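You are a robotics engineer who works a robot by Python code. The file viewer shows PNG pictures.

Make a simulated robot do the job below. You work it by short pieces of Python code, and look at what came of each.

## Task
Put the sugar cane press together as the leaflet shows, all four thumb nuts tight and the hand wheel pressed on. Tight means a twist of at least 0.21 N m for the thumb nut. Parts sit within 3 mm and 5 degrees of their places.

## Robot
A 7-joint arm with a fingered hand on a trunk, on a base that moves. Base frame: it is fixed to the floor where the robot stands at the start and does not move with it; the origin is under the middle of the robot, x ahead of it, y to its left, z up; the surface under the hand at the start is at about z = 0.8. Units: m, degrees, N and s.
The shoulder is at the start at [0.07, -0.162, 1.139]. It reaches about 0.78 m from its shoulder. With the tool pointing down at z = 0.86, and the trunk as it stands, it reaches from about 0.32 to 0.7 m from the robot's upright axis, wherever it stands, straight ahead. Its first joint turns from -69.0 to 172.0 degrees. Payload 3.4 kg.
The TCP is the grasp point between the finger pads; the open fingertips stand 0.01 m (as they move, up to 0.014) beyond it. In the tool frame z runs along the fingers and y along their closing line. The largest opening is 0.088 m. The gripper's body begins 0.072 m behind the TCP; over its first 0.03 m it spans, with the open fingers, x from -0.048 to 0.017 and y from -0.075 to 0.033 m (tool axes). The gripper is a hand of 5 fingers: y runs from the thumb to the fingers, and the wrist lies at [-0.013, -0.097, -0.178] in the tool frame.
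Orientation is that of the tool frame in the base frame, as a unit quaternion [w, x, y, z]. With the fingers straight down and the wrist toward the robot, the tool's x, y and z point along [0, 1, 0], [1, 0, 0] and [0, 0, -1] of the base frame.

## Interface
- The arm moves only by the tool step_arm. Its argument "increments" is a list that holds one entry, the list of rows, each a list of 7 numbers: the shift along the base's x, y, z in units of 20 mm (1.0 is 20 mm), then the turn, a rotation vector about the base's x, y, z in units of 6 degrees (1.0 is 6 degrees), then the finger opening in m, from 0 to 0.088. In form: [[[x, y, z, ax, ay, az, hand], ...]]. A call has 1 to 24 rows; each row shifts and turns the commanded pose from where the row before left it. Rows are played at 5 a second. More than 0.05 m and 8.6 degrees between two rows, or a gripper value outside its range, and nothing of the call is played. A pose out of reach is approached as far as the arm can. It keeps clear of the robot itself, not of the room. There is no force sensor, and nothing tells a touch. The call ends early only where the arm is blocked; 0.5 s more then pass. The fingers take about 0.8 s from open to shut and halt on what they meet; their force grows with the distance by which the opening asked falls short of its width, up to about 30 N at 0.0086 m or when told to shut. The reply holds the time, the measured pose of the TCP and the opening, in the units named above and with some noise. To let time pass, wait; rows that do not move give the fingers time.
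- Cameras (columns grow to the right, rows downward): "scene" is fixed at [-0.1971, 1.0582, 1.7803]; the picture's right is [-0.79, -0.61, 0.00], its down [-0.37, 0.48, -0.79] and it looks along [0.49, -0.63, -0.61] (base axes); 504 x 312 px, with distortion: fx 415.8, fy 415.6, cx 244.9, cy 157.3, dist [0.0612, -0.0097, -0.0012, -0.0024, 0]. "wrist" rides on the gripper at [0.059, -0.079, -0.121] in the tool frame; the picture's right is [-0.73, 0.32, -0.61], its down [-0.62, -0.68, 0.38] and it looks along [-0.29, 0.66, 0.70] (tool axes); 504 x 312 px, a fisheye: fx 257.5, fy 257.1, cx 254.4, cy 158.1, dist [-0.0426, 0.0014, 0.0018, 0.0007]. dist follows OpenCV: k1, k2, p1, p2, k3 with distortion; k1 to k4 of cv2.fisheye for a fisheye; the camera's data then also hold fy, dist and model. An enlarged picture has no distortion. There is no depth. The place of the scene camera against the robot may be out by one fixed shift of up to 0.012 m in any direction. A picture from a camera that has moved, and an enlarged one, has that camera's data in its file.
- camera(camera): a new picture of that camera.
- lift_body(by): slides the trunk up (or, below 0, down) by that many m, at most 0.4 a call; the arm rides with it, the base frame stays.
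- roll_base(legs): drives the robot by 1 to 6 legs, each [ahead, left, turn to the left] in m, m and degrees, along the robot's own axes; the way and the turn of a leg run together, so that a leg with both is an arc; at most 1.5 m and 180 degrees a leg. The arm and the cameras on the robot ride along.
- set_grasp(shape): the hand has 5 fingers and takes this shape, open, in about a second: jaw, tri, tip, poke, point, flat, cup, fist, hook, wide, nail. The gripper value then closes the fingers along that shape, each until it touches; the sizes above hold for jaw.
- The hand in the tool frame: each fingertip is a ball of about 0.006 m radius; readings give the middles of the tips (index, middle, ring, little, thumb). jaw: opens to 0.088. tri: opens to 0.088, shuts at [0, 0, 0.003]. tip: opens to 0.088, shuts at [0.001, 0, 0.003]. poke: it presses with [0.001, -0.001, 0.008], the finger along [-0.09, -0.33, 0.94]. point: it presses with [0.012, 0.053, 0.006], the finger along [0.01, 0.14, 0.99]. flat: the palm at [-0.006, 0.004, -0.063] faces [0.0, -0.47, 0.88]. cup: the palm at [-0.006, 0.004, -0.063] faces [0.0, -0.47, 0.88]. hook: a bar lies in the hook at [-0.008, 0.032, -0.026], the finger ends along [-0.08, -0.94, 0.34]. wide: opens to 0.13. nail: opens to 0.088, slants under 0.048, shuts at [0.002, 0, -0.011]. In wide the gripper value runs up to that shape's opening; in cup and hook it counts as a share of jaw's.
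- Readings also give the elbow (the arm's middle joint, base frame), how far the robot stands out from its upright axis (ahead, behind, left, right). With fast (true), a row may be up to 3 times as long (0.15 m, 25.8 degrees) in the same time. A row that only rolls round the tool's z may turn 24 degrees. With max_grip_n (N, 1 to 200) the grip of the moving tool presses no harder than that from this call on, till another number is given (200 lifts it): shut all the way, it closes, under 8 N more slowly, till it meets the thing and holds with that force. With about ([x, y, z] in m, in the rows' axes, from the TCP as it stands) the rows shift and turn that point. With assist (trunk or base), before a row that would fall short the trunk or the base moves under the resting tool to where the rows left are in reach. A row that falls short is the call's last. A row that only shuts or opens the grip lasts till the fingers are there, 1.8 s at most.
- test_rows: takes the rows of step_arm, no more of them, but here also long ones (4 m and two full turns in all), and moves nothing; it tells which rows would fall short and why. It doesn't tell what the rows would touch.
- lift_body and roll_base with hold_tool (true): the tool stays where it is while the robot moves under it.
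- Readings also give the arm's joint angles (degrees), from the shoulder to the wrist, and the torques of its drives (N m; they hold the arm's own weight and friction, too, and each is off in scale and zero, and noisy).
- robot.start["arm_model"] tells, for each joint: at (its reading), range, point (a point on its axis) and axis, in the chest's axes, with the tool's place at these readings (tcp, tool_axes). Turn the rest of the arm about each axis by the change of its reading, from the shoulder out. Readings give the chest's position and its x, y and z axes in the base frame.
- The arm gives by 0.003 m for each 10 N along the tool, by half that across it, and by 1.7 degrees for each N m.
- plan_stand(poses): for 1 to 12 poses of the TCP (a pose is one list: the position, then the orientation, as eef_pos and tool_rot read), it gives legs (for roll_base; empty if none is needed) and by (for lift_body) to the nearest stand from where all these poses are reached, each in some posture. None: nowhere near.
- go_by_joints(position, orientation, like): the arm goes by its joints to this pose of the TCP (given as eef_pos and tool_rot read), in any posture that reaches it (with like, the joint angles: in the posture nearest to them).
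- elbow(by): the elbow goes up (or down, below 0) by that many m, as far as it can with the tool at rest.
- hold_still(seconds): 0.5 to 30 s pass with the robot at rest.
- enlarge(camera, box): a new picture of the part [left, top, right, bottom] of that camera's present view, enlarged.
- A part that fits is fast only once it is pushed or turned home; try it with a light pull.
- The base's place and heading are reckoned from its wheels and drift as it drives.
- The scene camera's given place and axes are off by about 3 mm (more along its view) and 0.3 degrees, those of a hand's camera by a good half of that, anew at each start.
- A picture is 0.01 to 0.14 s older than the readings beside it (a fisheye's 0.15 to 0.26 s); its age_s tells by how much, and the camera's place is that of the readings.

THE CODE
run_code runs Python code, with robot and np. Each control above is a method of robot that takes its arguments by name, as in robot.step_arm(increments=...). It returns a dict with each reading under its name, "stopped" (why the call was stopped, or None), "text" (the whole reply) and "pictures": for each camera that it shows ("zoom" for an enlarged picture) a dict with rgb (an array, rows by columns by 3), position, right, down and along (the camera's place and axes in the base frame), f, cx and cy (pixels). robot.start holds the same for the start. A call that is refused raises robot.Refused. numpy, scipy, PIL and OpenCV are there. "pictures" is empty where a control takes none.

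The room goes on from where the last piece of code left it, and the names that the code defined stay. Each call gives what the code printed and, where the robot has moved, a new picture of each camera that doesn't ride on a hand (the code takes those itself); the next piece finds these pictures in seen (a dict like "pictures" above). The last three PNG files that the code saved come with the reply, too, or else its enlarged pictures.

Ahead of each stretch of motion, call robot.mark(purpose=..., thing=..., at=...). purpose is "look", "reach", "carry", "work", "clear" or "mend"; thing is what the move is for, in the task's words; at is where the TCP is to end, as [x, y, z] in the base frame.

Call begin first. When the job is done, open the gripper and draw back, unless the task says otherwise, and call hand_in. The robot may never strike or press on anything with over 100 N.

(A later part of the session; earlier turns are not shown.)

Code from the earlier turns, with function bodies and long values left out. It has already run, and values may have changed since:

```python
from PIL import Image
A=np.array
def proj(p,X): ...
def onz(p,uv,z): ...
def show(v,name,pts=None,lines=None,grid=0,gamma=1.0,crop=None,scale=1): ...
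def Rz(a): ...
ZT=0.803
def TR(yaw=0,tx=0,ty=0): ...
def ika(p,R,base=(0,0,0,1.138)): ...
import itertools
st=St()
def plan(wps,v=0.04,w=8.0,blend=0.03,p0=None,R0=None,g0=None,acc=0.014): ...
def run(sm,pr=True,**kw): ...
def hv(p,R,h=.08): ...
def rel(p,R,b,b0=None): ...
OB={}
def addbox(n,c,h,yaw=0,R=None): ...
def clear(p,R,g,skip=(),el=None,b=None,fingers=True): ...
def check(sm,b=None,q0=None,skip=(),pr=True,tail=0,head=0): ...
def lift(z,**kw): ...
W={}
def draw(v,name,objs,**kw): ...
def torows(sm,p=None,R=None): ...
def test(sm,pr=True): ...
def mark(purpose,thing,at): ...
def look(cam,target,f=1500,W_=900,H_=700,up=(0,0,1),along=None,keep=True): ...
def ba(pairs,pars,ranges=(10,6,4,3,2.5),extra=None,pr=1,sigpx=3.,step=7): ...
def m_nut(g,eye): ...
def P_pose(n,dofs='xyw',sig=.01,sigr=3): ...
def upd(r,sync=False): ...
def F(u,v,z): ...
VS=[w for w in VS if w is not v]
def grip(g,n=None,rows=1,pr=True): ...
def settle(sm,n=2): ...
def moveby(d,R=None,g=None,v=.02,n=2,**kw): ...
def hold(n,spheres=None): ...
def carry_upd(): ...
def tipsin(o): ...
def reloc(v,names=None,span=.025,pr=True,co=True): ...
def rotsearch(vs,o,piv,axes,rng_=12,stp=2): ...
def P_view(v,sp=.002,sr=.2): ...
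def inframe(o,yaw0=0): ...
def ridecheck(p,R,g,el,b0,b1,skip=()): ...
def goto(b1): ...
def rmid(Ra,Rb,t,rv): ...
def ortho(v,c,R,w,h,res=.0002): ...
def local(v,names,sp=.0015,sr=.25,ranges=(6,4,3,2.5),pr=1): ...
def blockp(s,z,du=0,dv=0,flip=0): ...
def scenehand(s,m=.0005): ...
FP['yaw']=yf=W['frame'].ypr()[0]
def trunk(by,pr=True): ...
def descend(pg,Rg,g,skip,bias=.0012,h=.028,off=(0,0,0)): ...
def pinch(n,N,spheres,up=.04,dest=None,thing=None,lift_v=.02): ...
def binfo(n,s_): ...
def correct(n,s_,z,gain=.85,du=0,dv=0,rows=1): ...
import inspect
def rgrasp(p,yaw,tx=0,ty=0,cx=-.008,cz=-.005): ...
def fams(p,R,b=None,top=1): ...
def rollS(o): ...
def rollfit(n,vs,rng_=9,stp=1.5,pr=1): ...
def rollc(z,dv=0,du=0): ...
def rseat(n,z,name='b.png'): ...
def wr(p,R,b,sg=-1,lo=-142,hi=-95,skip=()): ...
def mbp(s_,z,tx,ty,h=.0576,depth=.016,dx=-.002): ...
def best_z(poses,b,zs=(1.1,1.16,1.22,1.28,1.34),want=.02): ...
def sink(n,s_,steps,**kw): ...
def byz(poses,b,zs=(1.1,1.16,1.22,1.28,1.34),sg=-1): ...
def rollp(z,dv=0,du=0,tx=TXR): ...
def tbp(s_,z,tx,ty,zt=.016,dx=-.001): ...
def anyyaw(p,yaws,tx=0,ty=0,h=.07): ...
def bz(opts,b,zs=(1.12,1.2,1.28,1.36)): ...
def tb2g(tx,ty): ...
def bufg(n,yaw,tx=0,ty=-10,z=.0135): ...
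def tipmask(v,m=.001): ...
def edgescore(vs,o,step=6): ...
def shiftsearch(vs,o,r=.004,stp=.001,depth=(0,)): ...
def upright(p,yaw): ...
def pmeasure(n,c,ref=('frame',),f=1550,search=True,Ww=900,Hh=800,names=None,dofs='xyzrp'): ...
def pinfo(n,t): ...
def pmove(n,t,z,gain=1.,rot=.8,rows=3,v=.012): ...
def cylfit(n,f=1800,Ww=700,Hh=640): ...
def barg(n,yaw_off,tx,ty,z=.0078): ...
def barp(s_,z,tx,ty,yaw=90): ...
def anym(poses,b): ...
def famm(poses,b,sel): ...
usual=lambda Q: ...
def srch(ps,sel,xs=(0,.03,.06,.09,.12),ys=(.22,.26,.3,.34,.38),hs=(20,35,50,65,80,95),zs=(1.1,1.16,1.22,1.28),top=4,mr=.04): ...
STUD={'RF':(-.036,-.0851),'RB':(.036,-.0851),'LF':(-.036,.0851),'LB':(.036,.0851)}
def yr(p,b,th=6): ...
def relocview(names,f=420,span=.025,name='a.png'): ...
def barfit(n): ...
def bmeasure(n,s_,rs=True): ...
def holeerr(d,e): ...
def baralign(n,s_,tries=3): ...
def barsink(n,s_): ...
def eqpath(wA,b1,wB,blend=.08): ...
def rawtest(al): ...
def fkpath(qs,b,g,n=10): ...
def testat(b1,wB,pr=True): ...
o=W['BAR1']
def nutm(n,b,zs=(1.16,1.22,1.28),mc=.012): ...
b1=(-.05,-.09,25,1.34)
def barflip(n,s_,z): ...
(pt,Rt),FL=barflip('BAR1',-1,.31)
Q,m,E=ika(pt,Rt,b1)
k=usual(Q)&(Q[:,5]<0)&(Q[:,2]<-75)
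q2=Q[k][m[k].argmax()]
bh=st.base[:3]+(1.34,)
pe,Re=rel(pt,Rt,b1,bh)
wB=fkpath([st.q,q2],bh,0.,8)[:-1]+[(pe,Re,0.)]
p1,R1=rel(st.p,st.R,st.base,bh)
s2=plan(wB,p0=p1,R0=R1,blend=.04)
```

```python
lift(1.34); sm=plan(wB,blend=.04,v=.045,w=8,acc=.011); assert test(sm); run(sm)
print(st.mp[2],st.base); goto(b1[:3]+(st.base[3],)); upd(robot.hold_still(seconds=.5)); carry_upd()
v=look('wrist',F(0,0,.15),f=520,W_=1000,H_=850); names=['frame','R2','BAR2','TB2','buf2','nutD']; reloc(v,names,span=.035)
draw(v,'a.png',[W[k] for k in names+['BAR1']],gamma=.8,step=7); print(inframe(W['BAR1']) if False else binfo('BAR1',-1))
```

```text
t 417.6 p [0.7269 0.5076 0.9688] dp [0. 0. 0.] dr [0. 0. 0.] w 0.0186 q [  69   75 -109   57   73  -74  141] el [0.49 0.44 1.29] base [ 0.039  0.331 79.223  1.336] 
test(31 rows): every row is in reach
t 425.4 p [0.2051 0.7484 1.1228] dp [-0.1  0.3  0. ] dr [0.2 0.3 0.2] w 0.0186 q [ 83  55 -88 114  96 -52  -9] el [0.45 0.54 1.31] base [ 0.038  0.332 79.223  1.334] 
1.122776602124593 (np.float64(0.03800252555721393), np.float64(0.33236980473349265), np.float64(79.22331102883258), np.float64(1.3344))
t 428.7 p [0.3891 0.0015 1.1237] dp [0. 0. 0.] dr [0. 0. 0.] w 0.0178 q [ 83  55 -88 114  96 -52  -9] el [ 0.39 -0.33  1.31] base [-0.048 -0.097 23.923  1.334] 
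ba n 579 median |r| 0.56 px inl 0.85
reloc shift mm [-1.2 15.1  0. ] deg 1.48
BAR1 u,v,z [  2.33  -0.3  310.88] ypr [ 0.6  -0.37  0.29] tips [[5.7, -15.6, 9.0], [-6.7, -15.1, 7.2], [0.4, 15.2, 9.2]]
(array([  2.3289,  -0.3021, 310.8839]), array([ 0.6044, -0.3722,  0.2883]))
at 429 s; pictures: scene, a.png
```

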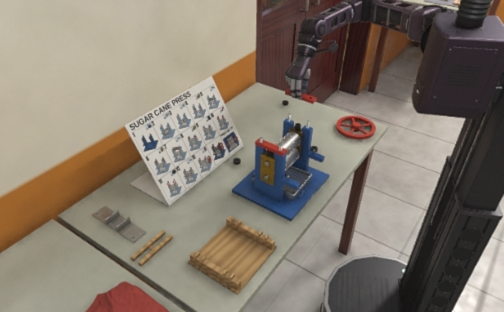

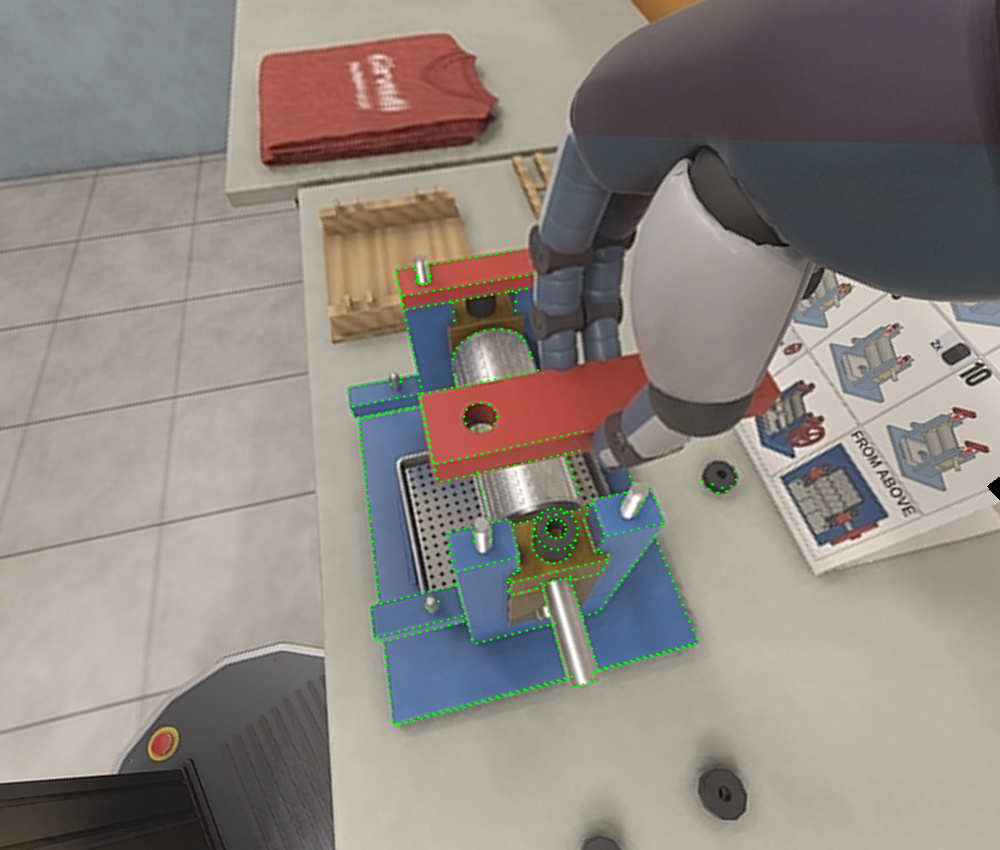

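```python
p,R=blockp(-1,.2425,flip=180); run(settle(plan([(st.p+(p-st.mp)*[1,1,.6],R@st.mR.T@st.R,0.),(st.p+(p-st.mp),R@st.mR.T@st.R,0.,.012)],v=.025,blend=.02),3),pr=False)
d,e=bmeasure('BAR1',-1); print(holeerr(d,e))
draw(st.v,'a.png',[o,W['frame']],gamma=.8,step=8,scale=.85); draw(st.s,'b.png',[o],scale=2.5,step=5,gamma=.8)
```

```text
view nudge [-0.5  0.   0.3  0.6 -0.1 -1.5] shifted [0. 1. 0.] 9.72
turned (np.float64(0.0), np.float64(0.0))
BAR1 u,v,z [  0.09  -1.64 241.91] ypr [-1.27 -0.44  0.24] tips [[7.6, -17.5, 8.9], [-9.3, -17.2, 7.2], [-0.3, 13.6, 8.8]]
2.442813372309286
at 431 s; pictures: scene, a.png, b.png
```

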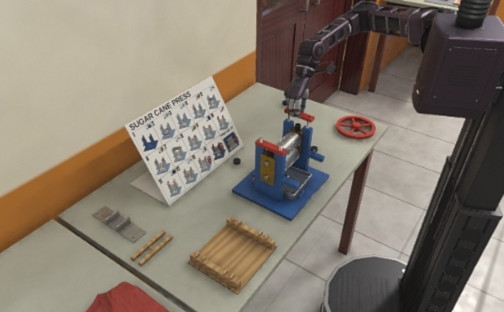

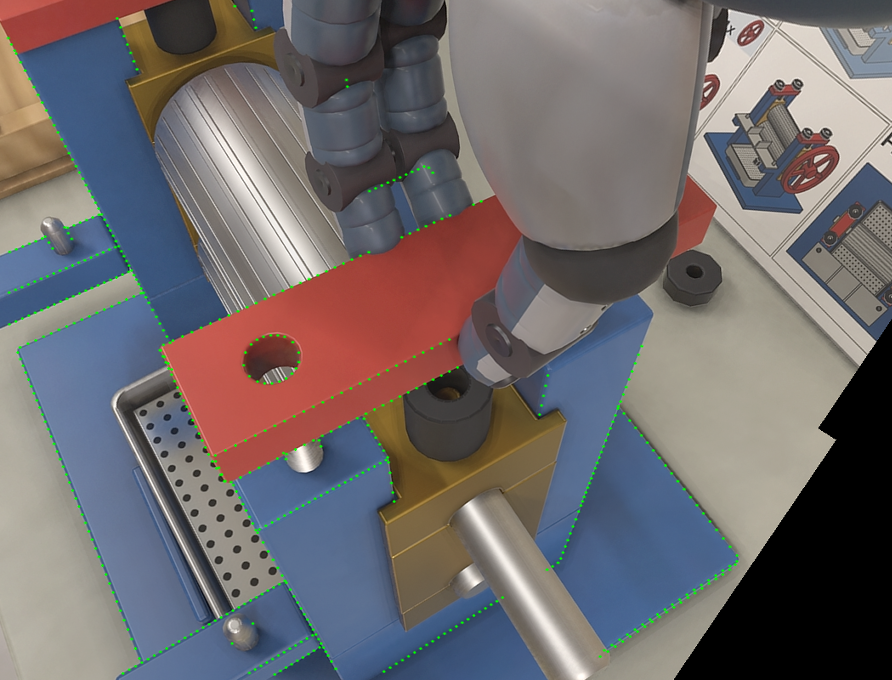

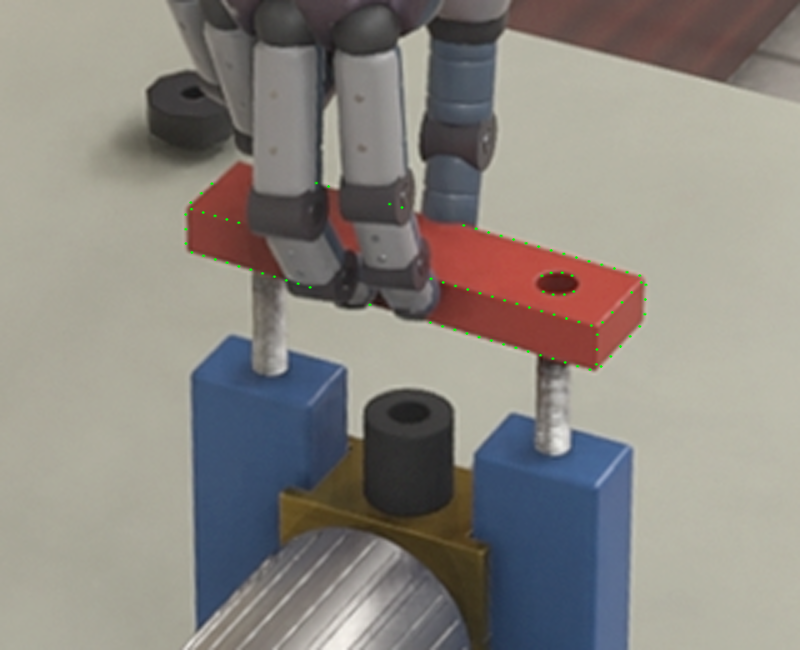

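```python
for i in range(3):
    correct('BAR1',-1,.2402,.8); d,e=bmeasure('BAR1',-1); ok=holeerr(d,e)<1.2 and abs(e[1])<2
    if ok: break
if ok: ok=barsink('BAR1',-1)
print(ok); draw(st.v,'a.png',[o,W['frame']],gamma=.8,step=8,scale=.85); draw(st.s,'b.png',[o],scale=2.5,step=5,gamma=.8)
```

```text
view nudge [ 0.8  0.5 -0.1  0.   1.  -0.5] shifted [ 1. -1.  0.] 9.88
turned (np.float64(0.0), np.float64(1.5))
BAR1 u,v,z [ -0.02  -0.61 241.11] ypr [-0.56  0.03  0.09] tips [[9.0, -17.7, 8.0], [-7.9, -17.3, 6.3], [1.0, 13.5, 8.0]]
view nudge [ 0.2  0.4  0.3 -0.7 -0.4 -0.6] shifted [0. 0. 0.] 9.94
turned (np.float64(0.0), np.float64(1.5))
BAR1 u,v,z [ -0.18  -0.38 232.14] ypr [-0.56  0.    0.12] tips [[8.5, -17.7, 8.8], [-8.5, -17.3, 7.1], [0.5, 13.5, 8.7]]
view nudge [ 0.2  1.2  0.5 -0.2  2.  -2. ] shifted [1. 0. 0.] 9.81
turned (np.float64(0.0), np.float64(0.0))
BAR1 u,v,z [ -0.49  -0.28 211.52] ypr [-0.52  0.08  0.14] tips [[9.2, -17.6, 9.6], [-7.7, -17.2, 7.9], [1.3, 13.6, 9.0]]
True
at 435 s; pictures: scene, a.png, b.png
```

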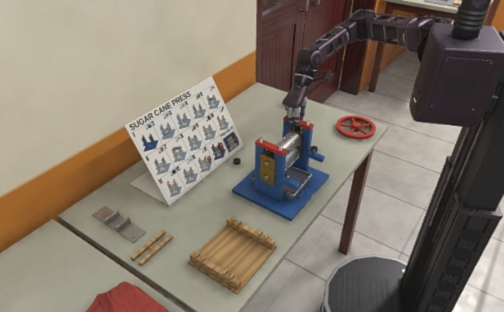

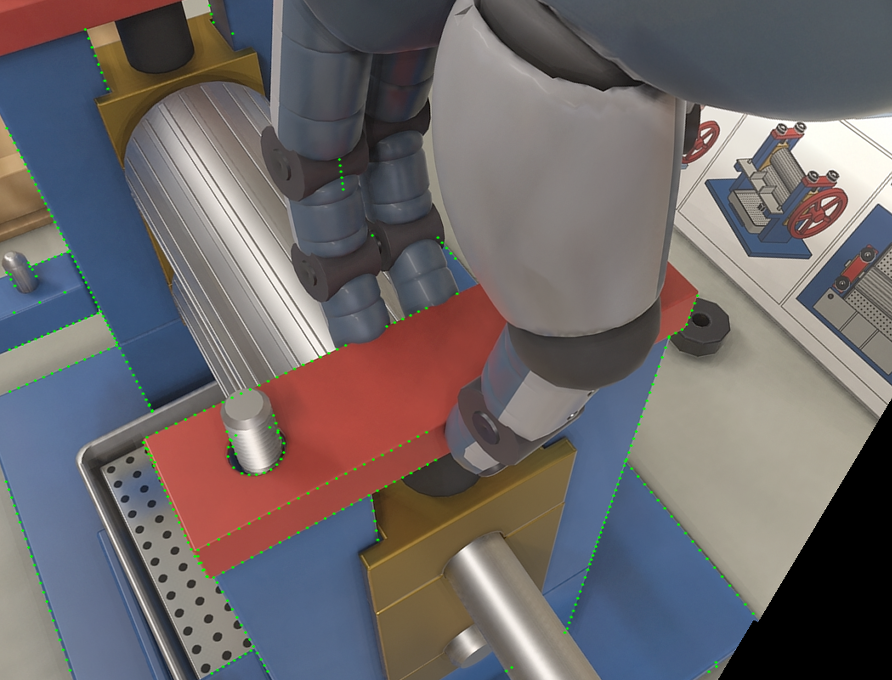

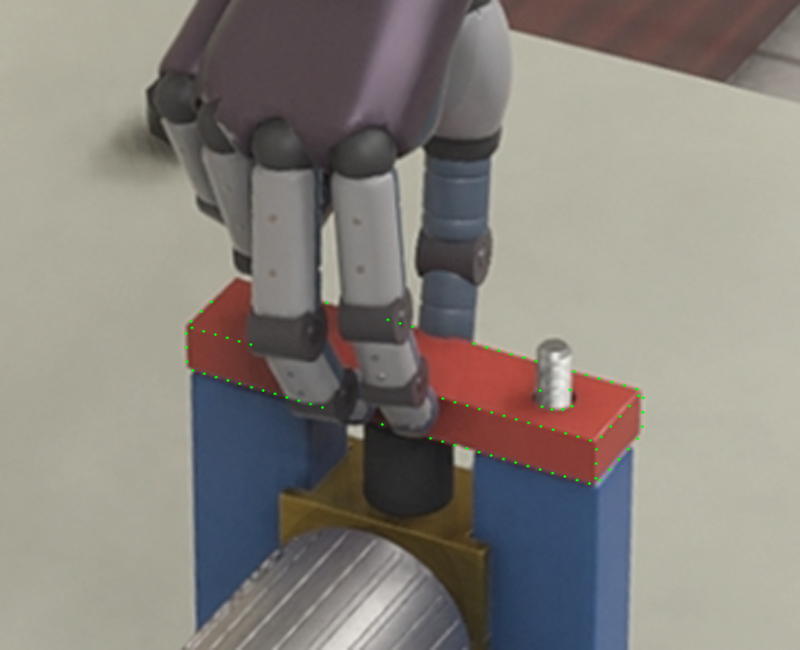

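```python
mark('clear','red bar',st.mp+[0,0,.07])
grip(.044,rows=1,pr=False); st.hn=None; st.held=np.zeros((0,4))
o.p=F(0,-.0851,.21); o.R=Rz(yf+180); addbox('BAR1',F(0,-.0851,.2157),[.052,.012,.0058],yf)
c,h,R=OB['leaflet']; tgt=c+R@[0,.165,-.10]
best=[]
for i,w in enumerate(VS):
    if w.get('cam')=='wrist' and (tgt-w['position'])@w['along']>0:
        uv=proj(w,tgt)[0]; H_,W_=w['rgb'].shape[:2]
        if 40<uv[0]<W_-40 and 40<uv[1]<H_-40: best.append((round(min(w['f'],1500)/np.linalg.norm(tgt-w['position'])),i))
print(sorted(best)[::-1][:6])
Rl=np.c_[R[:,2],R[:,1],R[:,0]]
ims=[ortho(VS[i],tgt+R@[-.002,-.02,0.0],Rl,.16,.11,.0002) for _,i in sorted(best)[::-1][:2]]; Image.fromarray(np.vstack(ims)).save('a.png')
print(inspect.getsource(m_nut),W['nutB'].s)
s=look('scene',W['nutC'].p+[0,0,.007],f=2500,W_=120,H_=100); s2=look('scene',W['nutD'].p+[0,0,.007],f=2500,W_=120,H_=100); Image.fromarray(np.hstack([show(s,None,scale=4,gamma=.6),show(s2,None,scale=4,gamma=.6)])).save('b.png')
```

```text
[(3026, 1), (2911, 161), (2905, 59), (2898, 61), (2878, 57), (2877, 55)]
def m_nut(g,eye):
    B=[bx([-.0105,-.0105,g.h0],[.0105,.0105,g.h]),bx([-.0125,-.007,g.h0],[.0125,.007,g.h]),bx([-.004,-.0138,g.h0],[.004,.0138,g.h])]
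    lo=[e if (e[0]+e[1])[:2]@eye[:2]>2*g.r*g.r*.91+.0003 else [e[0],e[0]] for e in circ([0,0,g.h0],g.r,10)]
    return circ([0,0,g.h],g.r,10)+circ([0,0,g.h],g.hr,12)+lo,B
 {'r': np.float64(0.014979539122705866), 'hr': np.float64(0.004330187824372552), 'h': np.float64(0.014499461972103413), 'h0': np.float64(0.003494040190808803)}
at 436 s; pictures: scene, a.png, b.png
```

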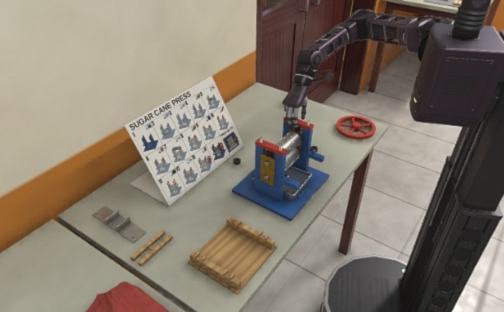

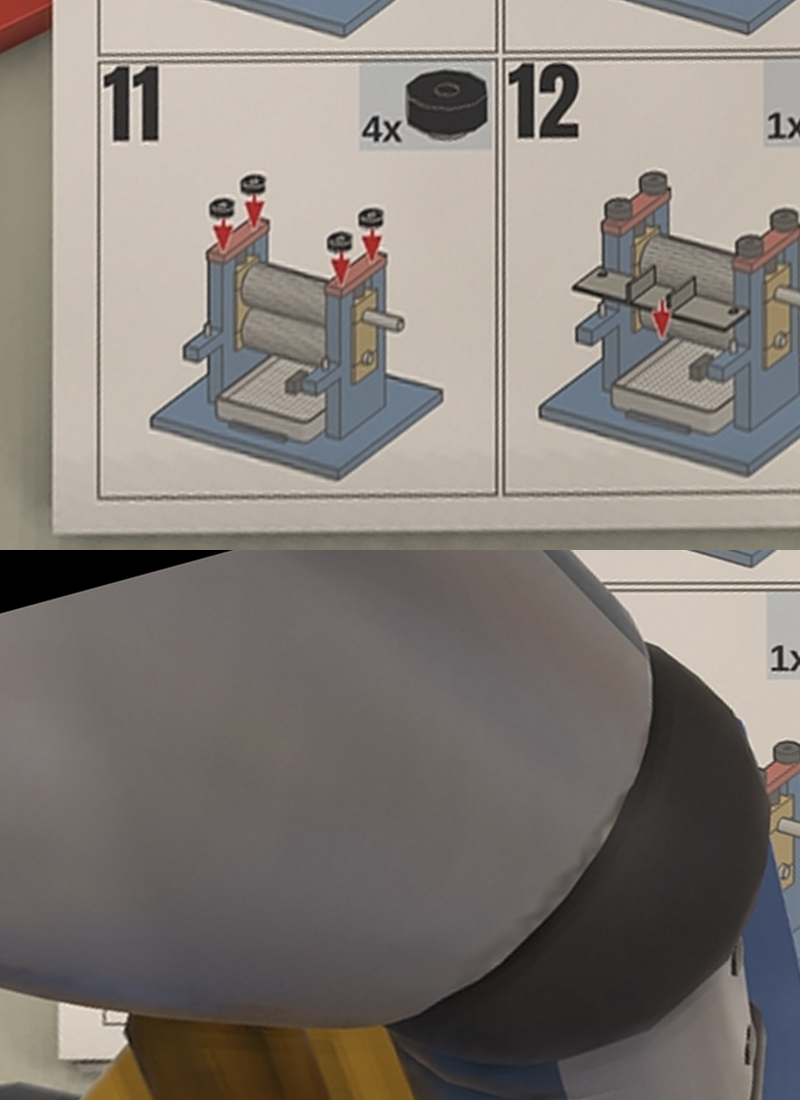

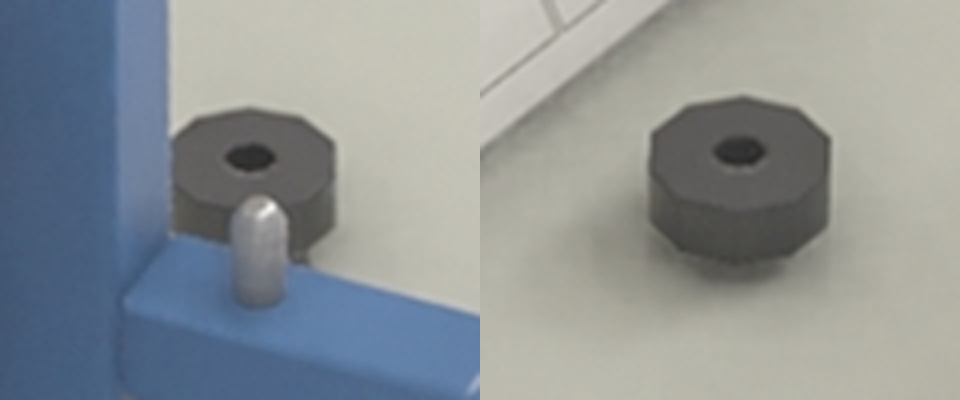

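```python
def nutg(n,yaw,tx=0,ty=0,z=.0092):
    R=TR(yaw,tx,ty); return W[n].p+[0,0,z]-R@[-.0005,-.001,.003],R
def tonut(n,yaw,viap,h=.055,up=.055,g=.046):
    pg,Rg=nutg(n,yaw); ph=pg+[0,0,h]
    sm=plan([(st.p+[0,0,up],None,g),(viap,rmid(st.R,Rg,.5,[0,0,0]),g),(ph,Rg,g)],blend=.05,v=.045)
    al=sm+plan([(pg,Rg,g)],p0=ph,R0=Rg,g0=g); m,c=check(al,head=2,skip=(n,'table')); return sm,test(al) and c>.012
def nutlook(n,others):
    o=W[n]; v=look('wrist',o.p+[0,0,0.01],f=900,W_=1000,H_=800)
    if others: reloc(v,others+[n],span=.006)
    p0=o.p.copy(); shiftsearch([v],o,.004); o.p=onz(v,proj(v,o.p)[0],ZT); ba([(v,o)],P_pose(n,'xyw',.002,3),ranges=(6,4,3,2.5),step=4); print(o,((o.p-p0)*1000).round(1)); return v
sm,ok=tonut('nutB',85,[.45,-.07,1.04])
if ok:
    mark('reach','thumb nut',nutg('nutB',85)[0]); run(settle(sm,3)); v=nutlook('nutB',['frame','nutD','nutC']); draw(v,'a.png',[W[k] for k in('nutB','nutC','nutD','frame')],step=7,gamma=.7,scale=.8)
```

```text
rows 15 margin 33.8 end q [ 47  50 -87  63 127 -32 -81] clear [(0.017, 'studRB', 9, 3), (0.031, 'studRB', 9, 2), (0.032, 'BAR1', 4, 4)]
test(15 rows): every row is in reach
t 439.8 p [ 0.4863 -0.1177  0.8673] dp [-0.4  2.3 -1.2] dr [-0.3  0.  -0. ] w 0.0452 q [ 52  57 -85  77 113 -34 -64] el [ 0.35 -0.36  1.19] base [-0.047 -0.092 25.399  1.305] 
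ba n 185 median |r| 0.57 px inl 0.74
reloc shift mm [-0.2 -1.1  0. ] deg -0.03
shifted [-1.  0.  0.] 4.99
ba n 135 median |r| 0.46 px inl 0.85
p=[ 0.487  -0.1211  0.8013] ypr=[23.84  0.    0.  ] [-0.  0.  0.]
at 440 s; pictures: scene, a.png
```

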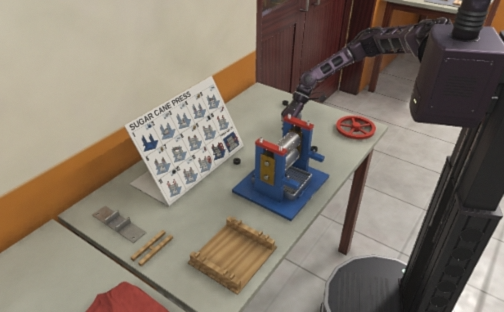

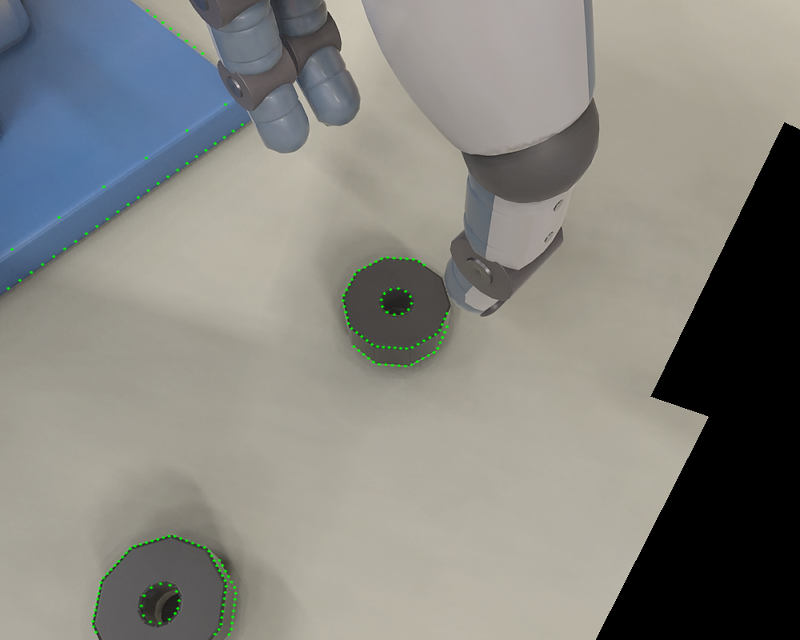

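```python
nutS=[[0,0,.009,.012],[.008,0,.009,.008],[-.008,0,.009,.008],[0,.008,.009,.008],[0,-.008,.009,.008],[0,0,.006,.006]]
def nutfit(n,f=1600,Ww=760,Hh=640):
    o=W[n]; v=look('wrist',o.p+o.R@[0,0,.009],f=f,W_=Ww,H_=Hh); tipmask(v); shiftsearch([v],o,.003); rotsearch([v],o,o.p.copy(),[o.R[:,2]],16,4)
    ba([(v,o)],P_pose(n,'xyzrpw',.0015,3),ranges=(12,8,5,3,2.5),step=5); hold(n); print(o,'w',st.r['gripper_width'],tipsin(o)[[0,1,4]].tolist()); st.v=v
def picknut(n,yaw,dest):
    o=W[n]; pg,Rg=nutg(n,yaw); descend(pg,Rg,.046,(n,'table'),bias=.0003)
    if st.mp[2]-pg[2]>.0016: moveby([0,0,pg[2]-st.mp[2]],n=1,pr=False)
    pinch(n,14,nutS,up=.03,dest=dest,thing='thumb nut'); upd(robot.hold_still(seconds=.5)); carry_upd(); nutfit(n); draw(st.v,'a.png',[o],gamma=.6,step=8)
o=W['nutB']; picknut('nutB',85,F(*STUD['LB'],.247))
```

```text
rows 5 margin 34.9 end q [ 48  50 -87  64 126 -32 -80] clear [(0.048, 'fbase', 2, 4), (0.052, 'fbase', 3, 3), (0.056, 'fbase', 3, 2)]
test(5 rows): every row is in reach
at grasp: err mm [0.3 1.  0.2] q [ 45.  50. -82.  65. 120. -33. -76.] el [ 0.32 -0.34  1.15]
in hand [-0.2141 -1.8386 12.3645] [-179.8    0.1  151.1]
w 0.0217 [[0.1, 17.2, 8.6], [14.0, 11.2, 9.4], [-9.7, -17.4, 10.9]]
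shifted [ 1. -1.  0.] 4.94
turned (np.float64(4.0),)
ba n 168 median |r| 0.33 px inl 0.91
in hand [-1.1103 -1.8133 12.3765] [179.9  -2.1 150.1]
p=[ 0.4873 -0.1207  0.8327] ypr=[24.9   2.34 -0.36] w 0.0189 [[-0.3, 18.3, 9.1], [13.7, 11.6, 9.7], [-10.2, -14.4, 8.4]]
at 445 s; pictures: scene, a.png
```

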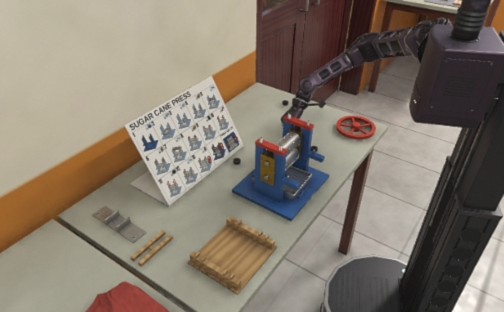

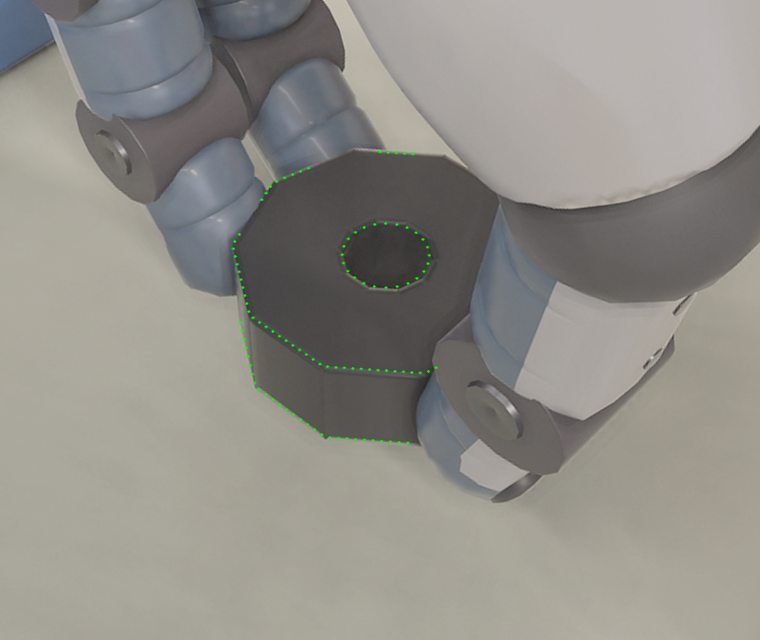

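```python
def studp(k,z): return F(*STUD[k],z)
def carrypath(k,yaw,z=.246,viap=None):
    pt,Rt=upright(studp(k,z),yaw); viap=A([(st.p[0]+pt[0])/2+.02,(st.p[1]*.55+pt[1]*.45),1.10]) if viap is None else viap
    return plan([(st.p+[0,0,.06],None,0.),(viap,rmid(st.R,Rt,.6,[0,0,0]),0.),(pt+[0,0,.035],Rt,0.),(pt,Rt,0.,.015)],v=.042,blend=.05,acc=.011),pt,Rt
def spin(p,R,y0,y1,g,step=20): return [(p,Rz(y-y0)@R,g) for y in np.linspace(y0,y1,int(np.ceil(abs(y1-y0)/step))+1)[1:]]
for y0,y1 in((130,-20),(140,-30),(150,-40),(160,-50)):
    sm,pt,Rt=carrypath('LB',y0); al=sm[1::2]+[sm[-1]]+spin(pt,Rt,y0,y1,0.,25); print(y0,y1,len(al),robot.test_rows(increments=[torows(al)])['text'].split('\n')[0][:160])
m,c=check(sm,head=1,tail=3)
```

```text
130 -20 15 every row is in reach
140 -30 16 every row is in reach
150 -40 17 every row is in reach
160 -50 18 would fall short: row 7, 8, 9, 18 (row 7: joint 5, 6 at its end (1 is at the shoulder); short by 0.013 m and 2.0 degrees; no clear posture reaches the last pose
rows 17 margin -1.4 end q None clear [(0.029, 'BAR1', 2, 5), (0.032, 'BAR1', 3, 6), (0.038, 'studLB', 39, 13)]
at 445 s; pictures: scene
```

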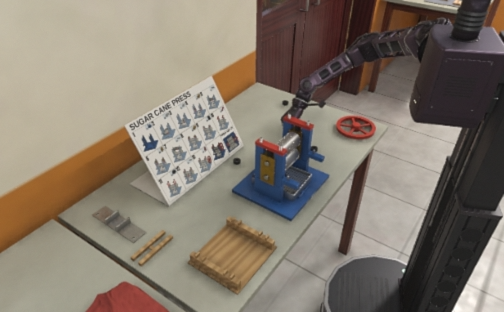

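```python
sm,pt,Rt=carrypath('LB',140); assert test(sm); run(settle(sm,3))
def nmeasure(n,k,search=True,z=.235):
    o=W[n]; carry_upd(); c=studp(k,z); v=look('wrist',c,f=1250,W_=1000,H_=860); s=look('scene',c,f=2500,W_=300,H_=260); scenehand(s,-.001); tipmask(v)
    local(v,['frame','BAR1','BAR2'],pr=0,ranges=(30,20,12,6,4,3)); ba([(s,W['frame'])],P_view(s,.0005,.03),ranges=(3,2.5),pr=0); print('view nudge',(v['nudge']*1000).round(1),end=' ')
    if search: shiftsearch([v,s],o,r=.002,stp=.001,depth=(-.0015,0,.0015)); rotsearch([v],o,o.p.copy(),[o.R[:,2]],18 if search==2 else 4,2)
    ba([(v,o),(s,o),(s,o),(s,o)],P_pose(n,'xyzrpw',.002,3),ranges=(8,5,3,2.5),step=5,pr=0)
    if st.hn: st.hp=(o.p-st.mp)@st.mR; st.hR=st.mR.T@o.R; st.held=np.c_[st.hp+st.hs[:,:3]@st.hR.T,st.hs[:,3]]
    st.v,st.s=v,s; d,a=pinfo(n,studp(k,0)); return d,a
def ndraw(n): draw(st.v,'a.png',[W[n],W['frame'],W['BAR1'],W['BAR2']],gamma=.7,step=8,scale=.8); draw(st.s,'b.png',[W[n]],scale=2.5,step=5,gamma=.7)
d,a=nmeasure('nutB','LB'); ndraw('nutB')
```

```text
test(17 rows): every row is in reach
t 448.8 p [0.4133 0.1922 1.0595] dp [-0.2  3.  -0.1] dr [-0.1 -0.2 -0.1] w 0.0181 q [ 85  10 -93  53 126 -72 -80] el [ 0.39 -0.09  1.27] base [-0.046 -0.091 25.366  1.295] 
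view nudge [ 2.  -0.1  1.4  0.5 -1.  -1.5] shifted [ 1. -2.  0.] 9.05
turned (np.float64(4.0),)
nutB du,dv,z [  0.68   4.53 247.42] lean [-0.9 -0.8] w 0.0181
at 449 s; pictures: scene, a.png, b.png
```

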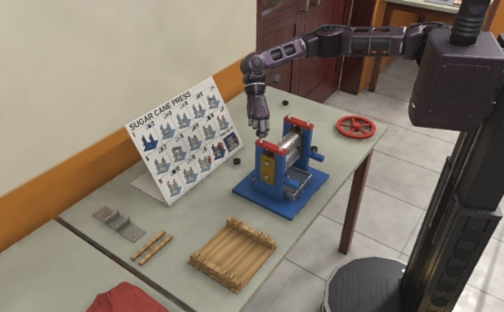

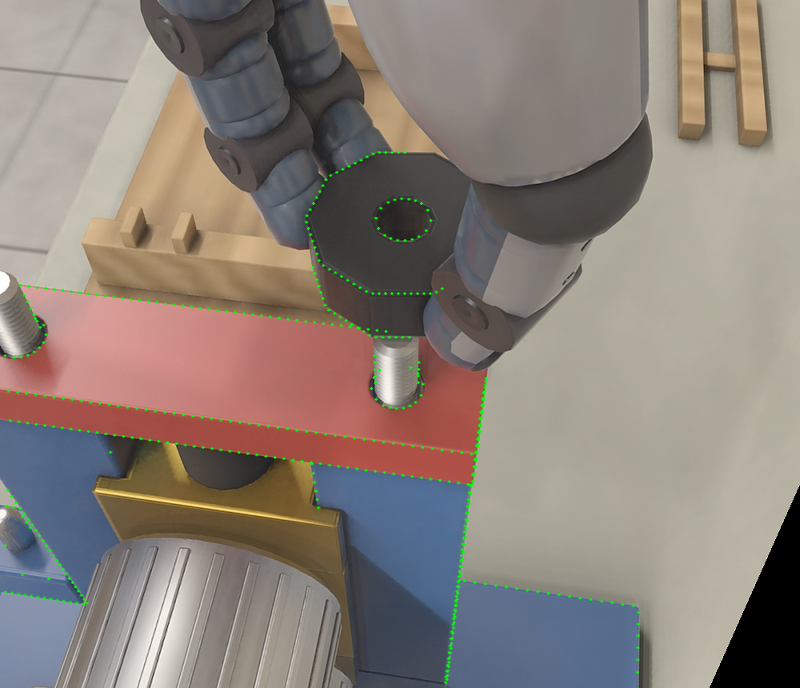

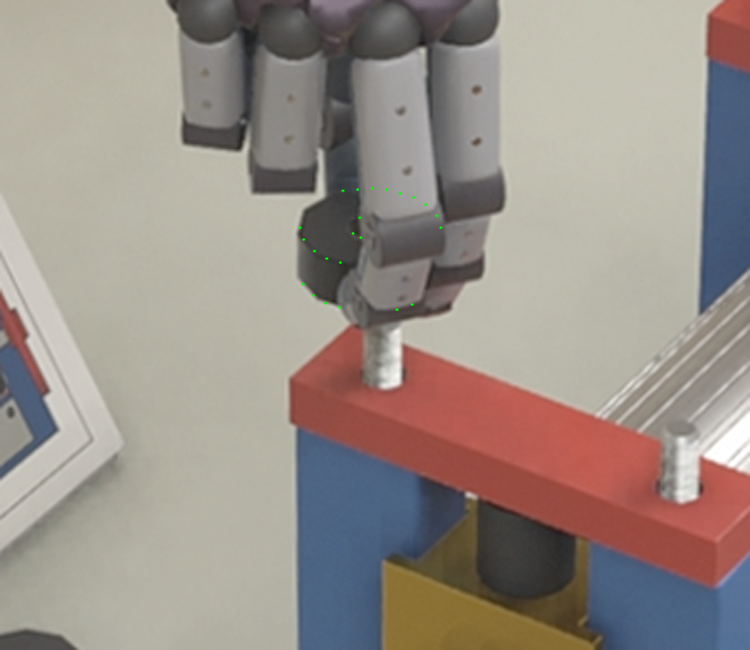

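```python
print(st.hp*1000)
pmove('nutB',studp('LB',0),.2395); d,a=nmeasure('nutB','LB'); print(st.hp*1000); ndraw('nutB')
```

```text
[-2.7885 -1.3059 10.8889]
view nudge [ 0.1 -1.3  1.2 -0.7 -3.2 -3.7] shifted [-2.   2.   1.5] 9.67
turned (np.float64(4.0),)
nutB du,dv,z [  0.33  -1.28 239.3 ] lean [ 0.1 -1.1] w 0.0181
[-0.6743 -1.1235 11.8968]
at 450 s; pictures: scene, a.png, b.png
```

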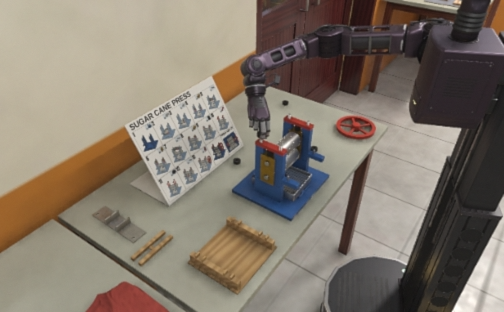

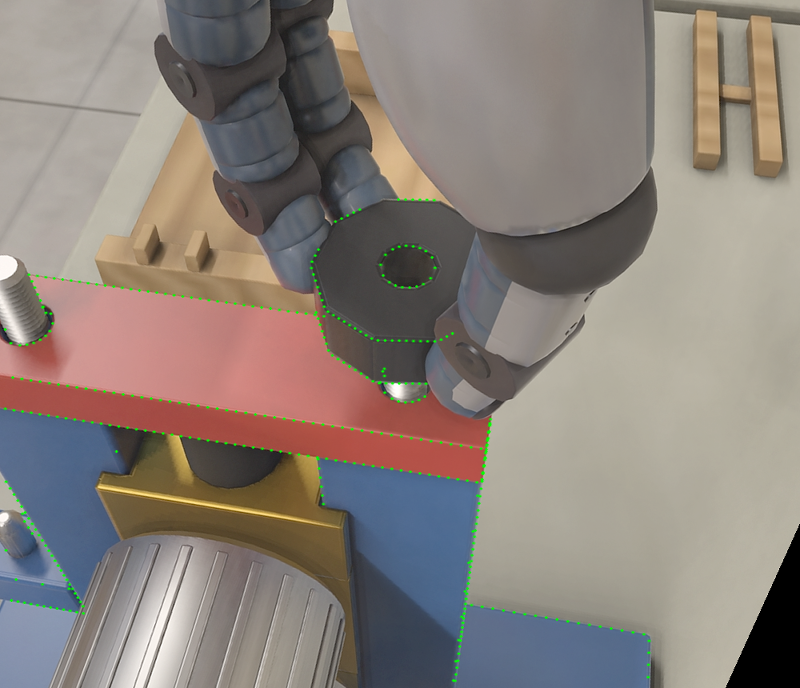

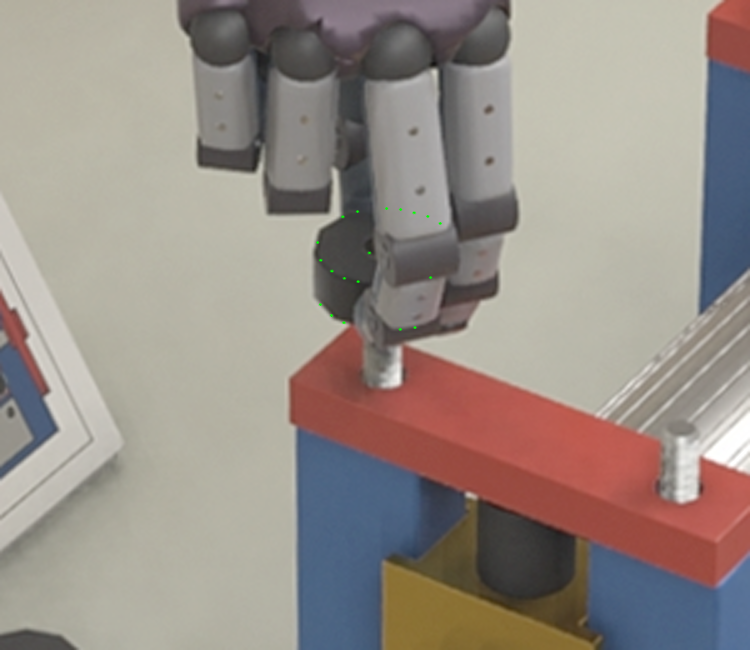

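```python
pmove('nutB',studp('LB',0),.2388,.8); d,a=nmeasure('nutB','LB'); print(st.hp*1000)
if np.hypot(d[0],d[1])<.8:
    t0_=A(st.r['joint torques']); trunk(-.0055); upd(robot.hold_still(seconds=.5)); d,a=nmeasure('nutB','LB'); print(st.hp*1000,(A(st.r['joint torques'])-t0_).round(2),tipsin(o)[[0,1,4]].tolist())
ndraw('nutB')
```

```text
view nudge [ 1.3  0.3  0.7  0.8 -0.  -3. ] shifted [ 2.  -1.   1.5] 9.37
turned (np.float64(-2.0),)
nutB du,dv,z [ -0.03   0.55 237.21] lean [-1.2 -2. ] w 0.0185
[-4.0566 -0.7773 12.1888]
trunk -0.0055 got [ 1.13  0.01 -5.59] [-0.02  0.12  0.08] t 452.1 w 0.0187 
view nudge [ 1.2 -1.1  1.4 -0.5 -0.1 -2.4] shifted [0. 0. 0.] 9.34
turned (np.float64(0.0),)
nutB du,dv,z [  0.63  -0.14 232.61] lean [-1.  -1.1] w 0.0187
[-3.1589 -0.9009 11.424 ] [ 0.37  0.64 -0.01  0.04 -0.01  0.   -0.01] [[-1.1, 18.0, 8.6], [11.9, 10.7, 8.3], [-12.0, -14.3, 7.7]]
at 453 s; pictures: scene, a.png, b.png
```

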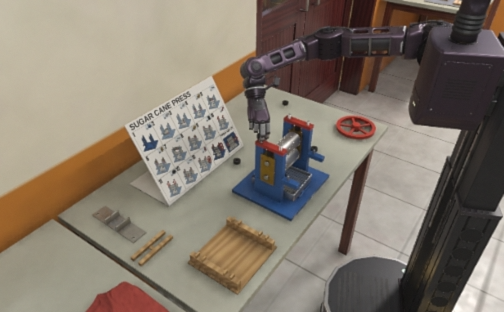

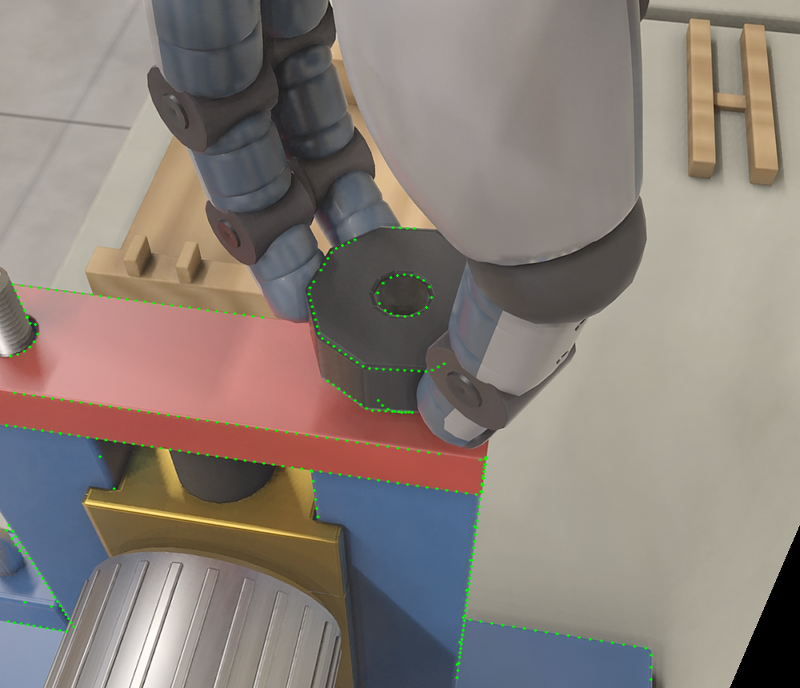

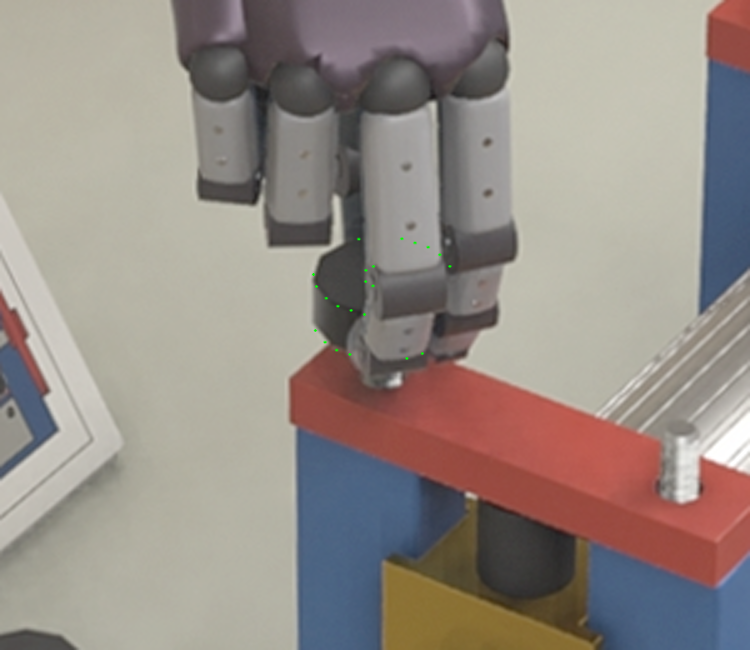

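```python
t0_=A(st.r['joint torques']); trunk(-.0035); upd(robot.hold_still(seconds=.5)); d,a=nmeasure('nutB','LB'); print(st.hp*1000,(A(st.r['joint torques'])-t0_).round(2),tipsin(o)[[0,1,4]].tolist(),((st.mp-st.p)*1000).round(1)); ndraw('nutB')
```

```text
trunk -0.0035 got [-0.44 -0.15 -4.71] [-0.04 -0.1   0.03] t 453.3 w 0.0168 
view nudge [ 2.2 -1.2  1.2  0.8 -0.6 -1.3] shifted [-1.  -1.   1.5] 9.32
turned (np.float64(0.0),)
nutB du,dv,z [ -0.21   0.33 228.5 ] lean [-0.3 -0.6] w 0.0168
[-3.2964 -0.0822 10.8059] [ 0.26  0.26  0.11 -0.36 -0.12 -0.01 -0.02] [[-1.4, 17.5, 7.8], [11.5, 10.0, 7.7], [-12.9, -14.6, 7.2]] [ 0.5  1.1 -1.7]
at 454 s; pictures: scene, a.png, b.png
```

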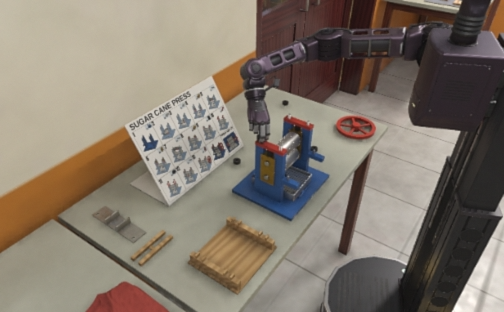

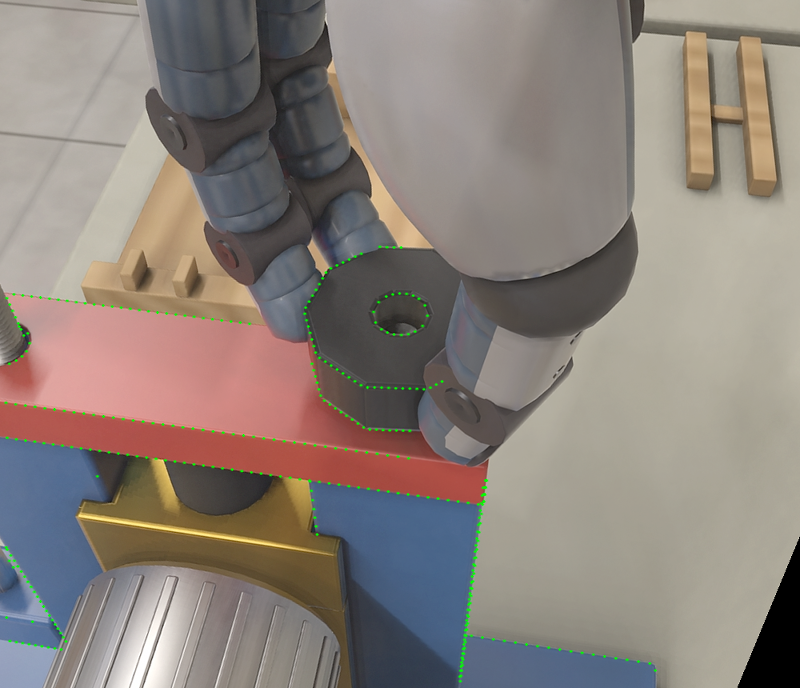

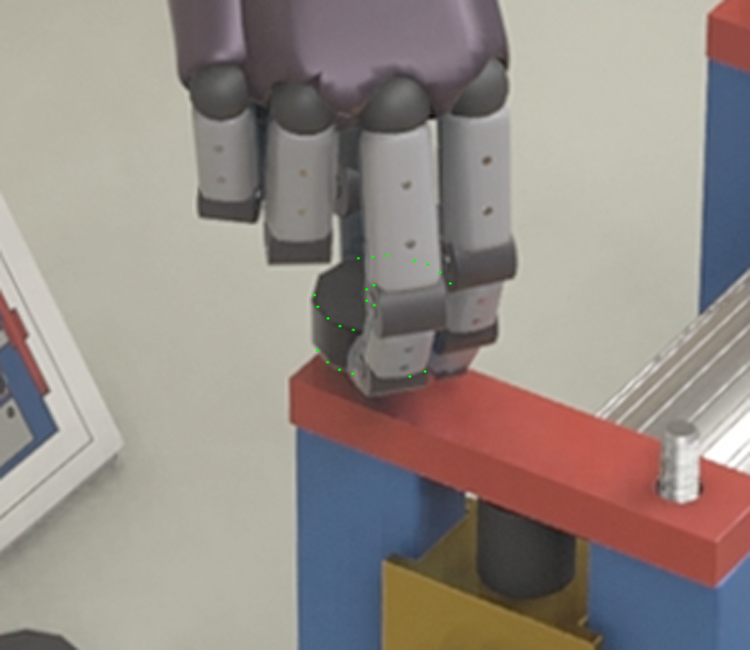

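```python
t0_=A(st.r['joint torques']); trunk(-.0035); upd(robot.hold_still(seconds=.5)); d,a=nmeasure('nutB','LB'); print(st.hp*1000,(A(st.r['joint torques'])-t0_).round(2),tipsin(o)[[0,1,4]].tolist(),((st.mp-st.p)*1000).round(1)); ndraw('nutB')
```

```text
trunk -0.0035 got [-0.22  0.58  0.32] [ 0.12  0.07 -0.05] t 454.5 w 0.0168 
view nudge [ 1.3 -0.6  1.3  0.8 -0.9 -2.9] shifted [0.  1.  1.5] 9.6
turned (np.float64(2.0),)
nutB du,dv,z [ -0.24   0.37 228.39] lean [ 0.3 -0.4] w 0.0168
[-3.0376 -0.6317 11.1414] [-2.29  0.41 -1.29 -0.07 -0.45 -0.06 -0.05] [[-2.3, 17.1, 7.8], [12.1, 10.2, 8.1], [-12.6, -14.0, 7.5]] [0.2 1.7 2. ]
at 455 s; pictures: scene, a.png, b.png
```

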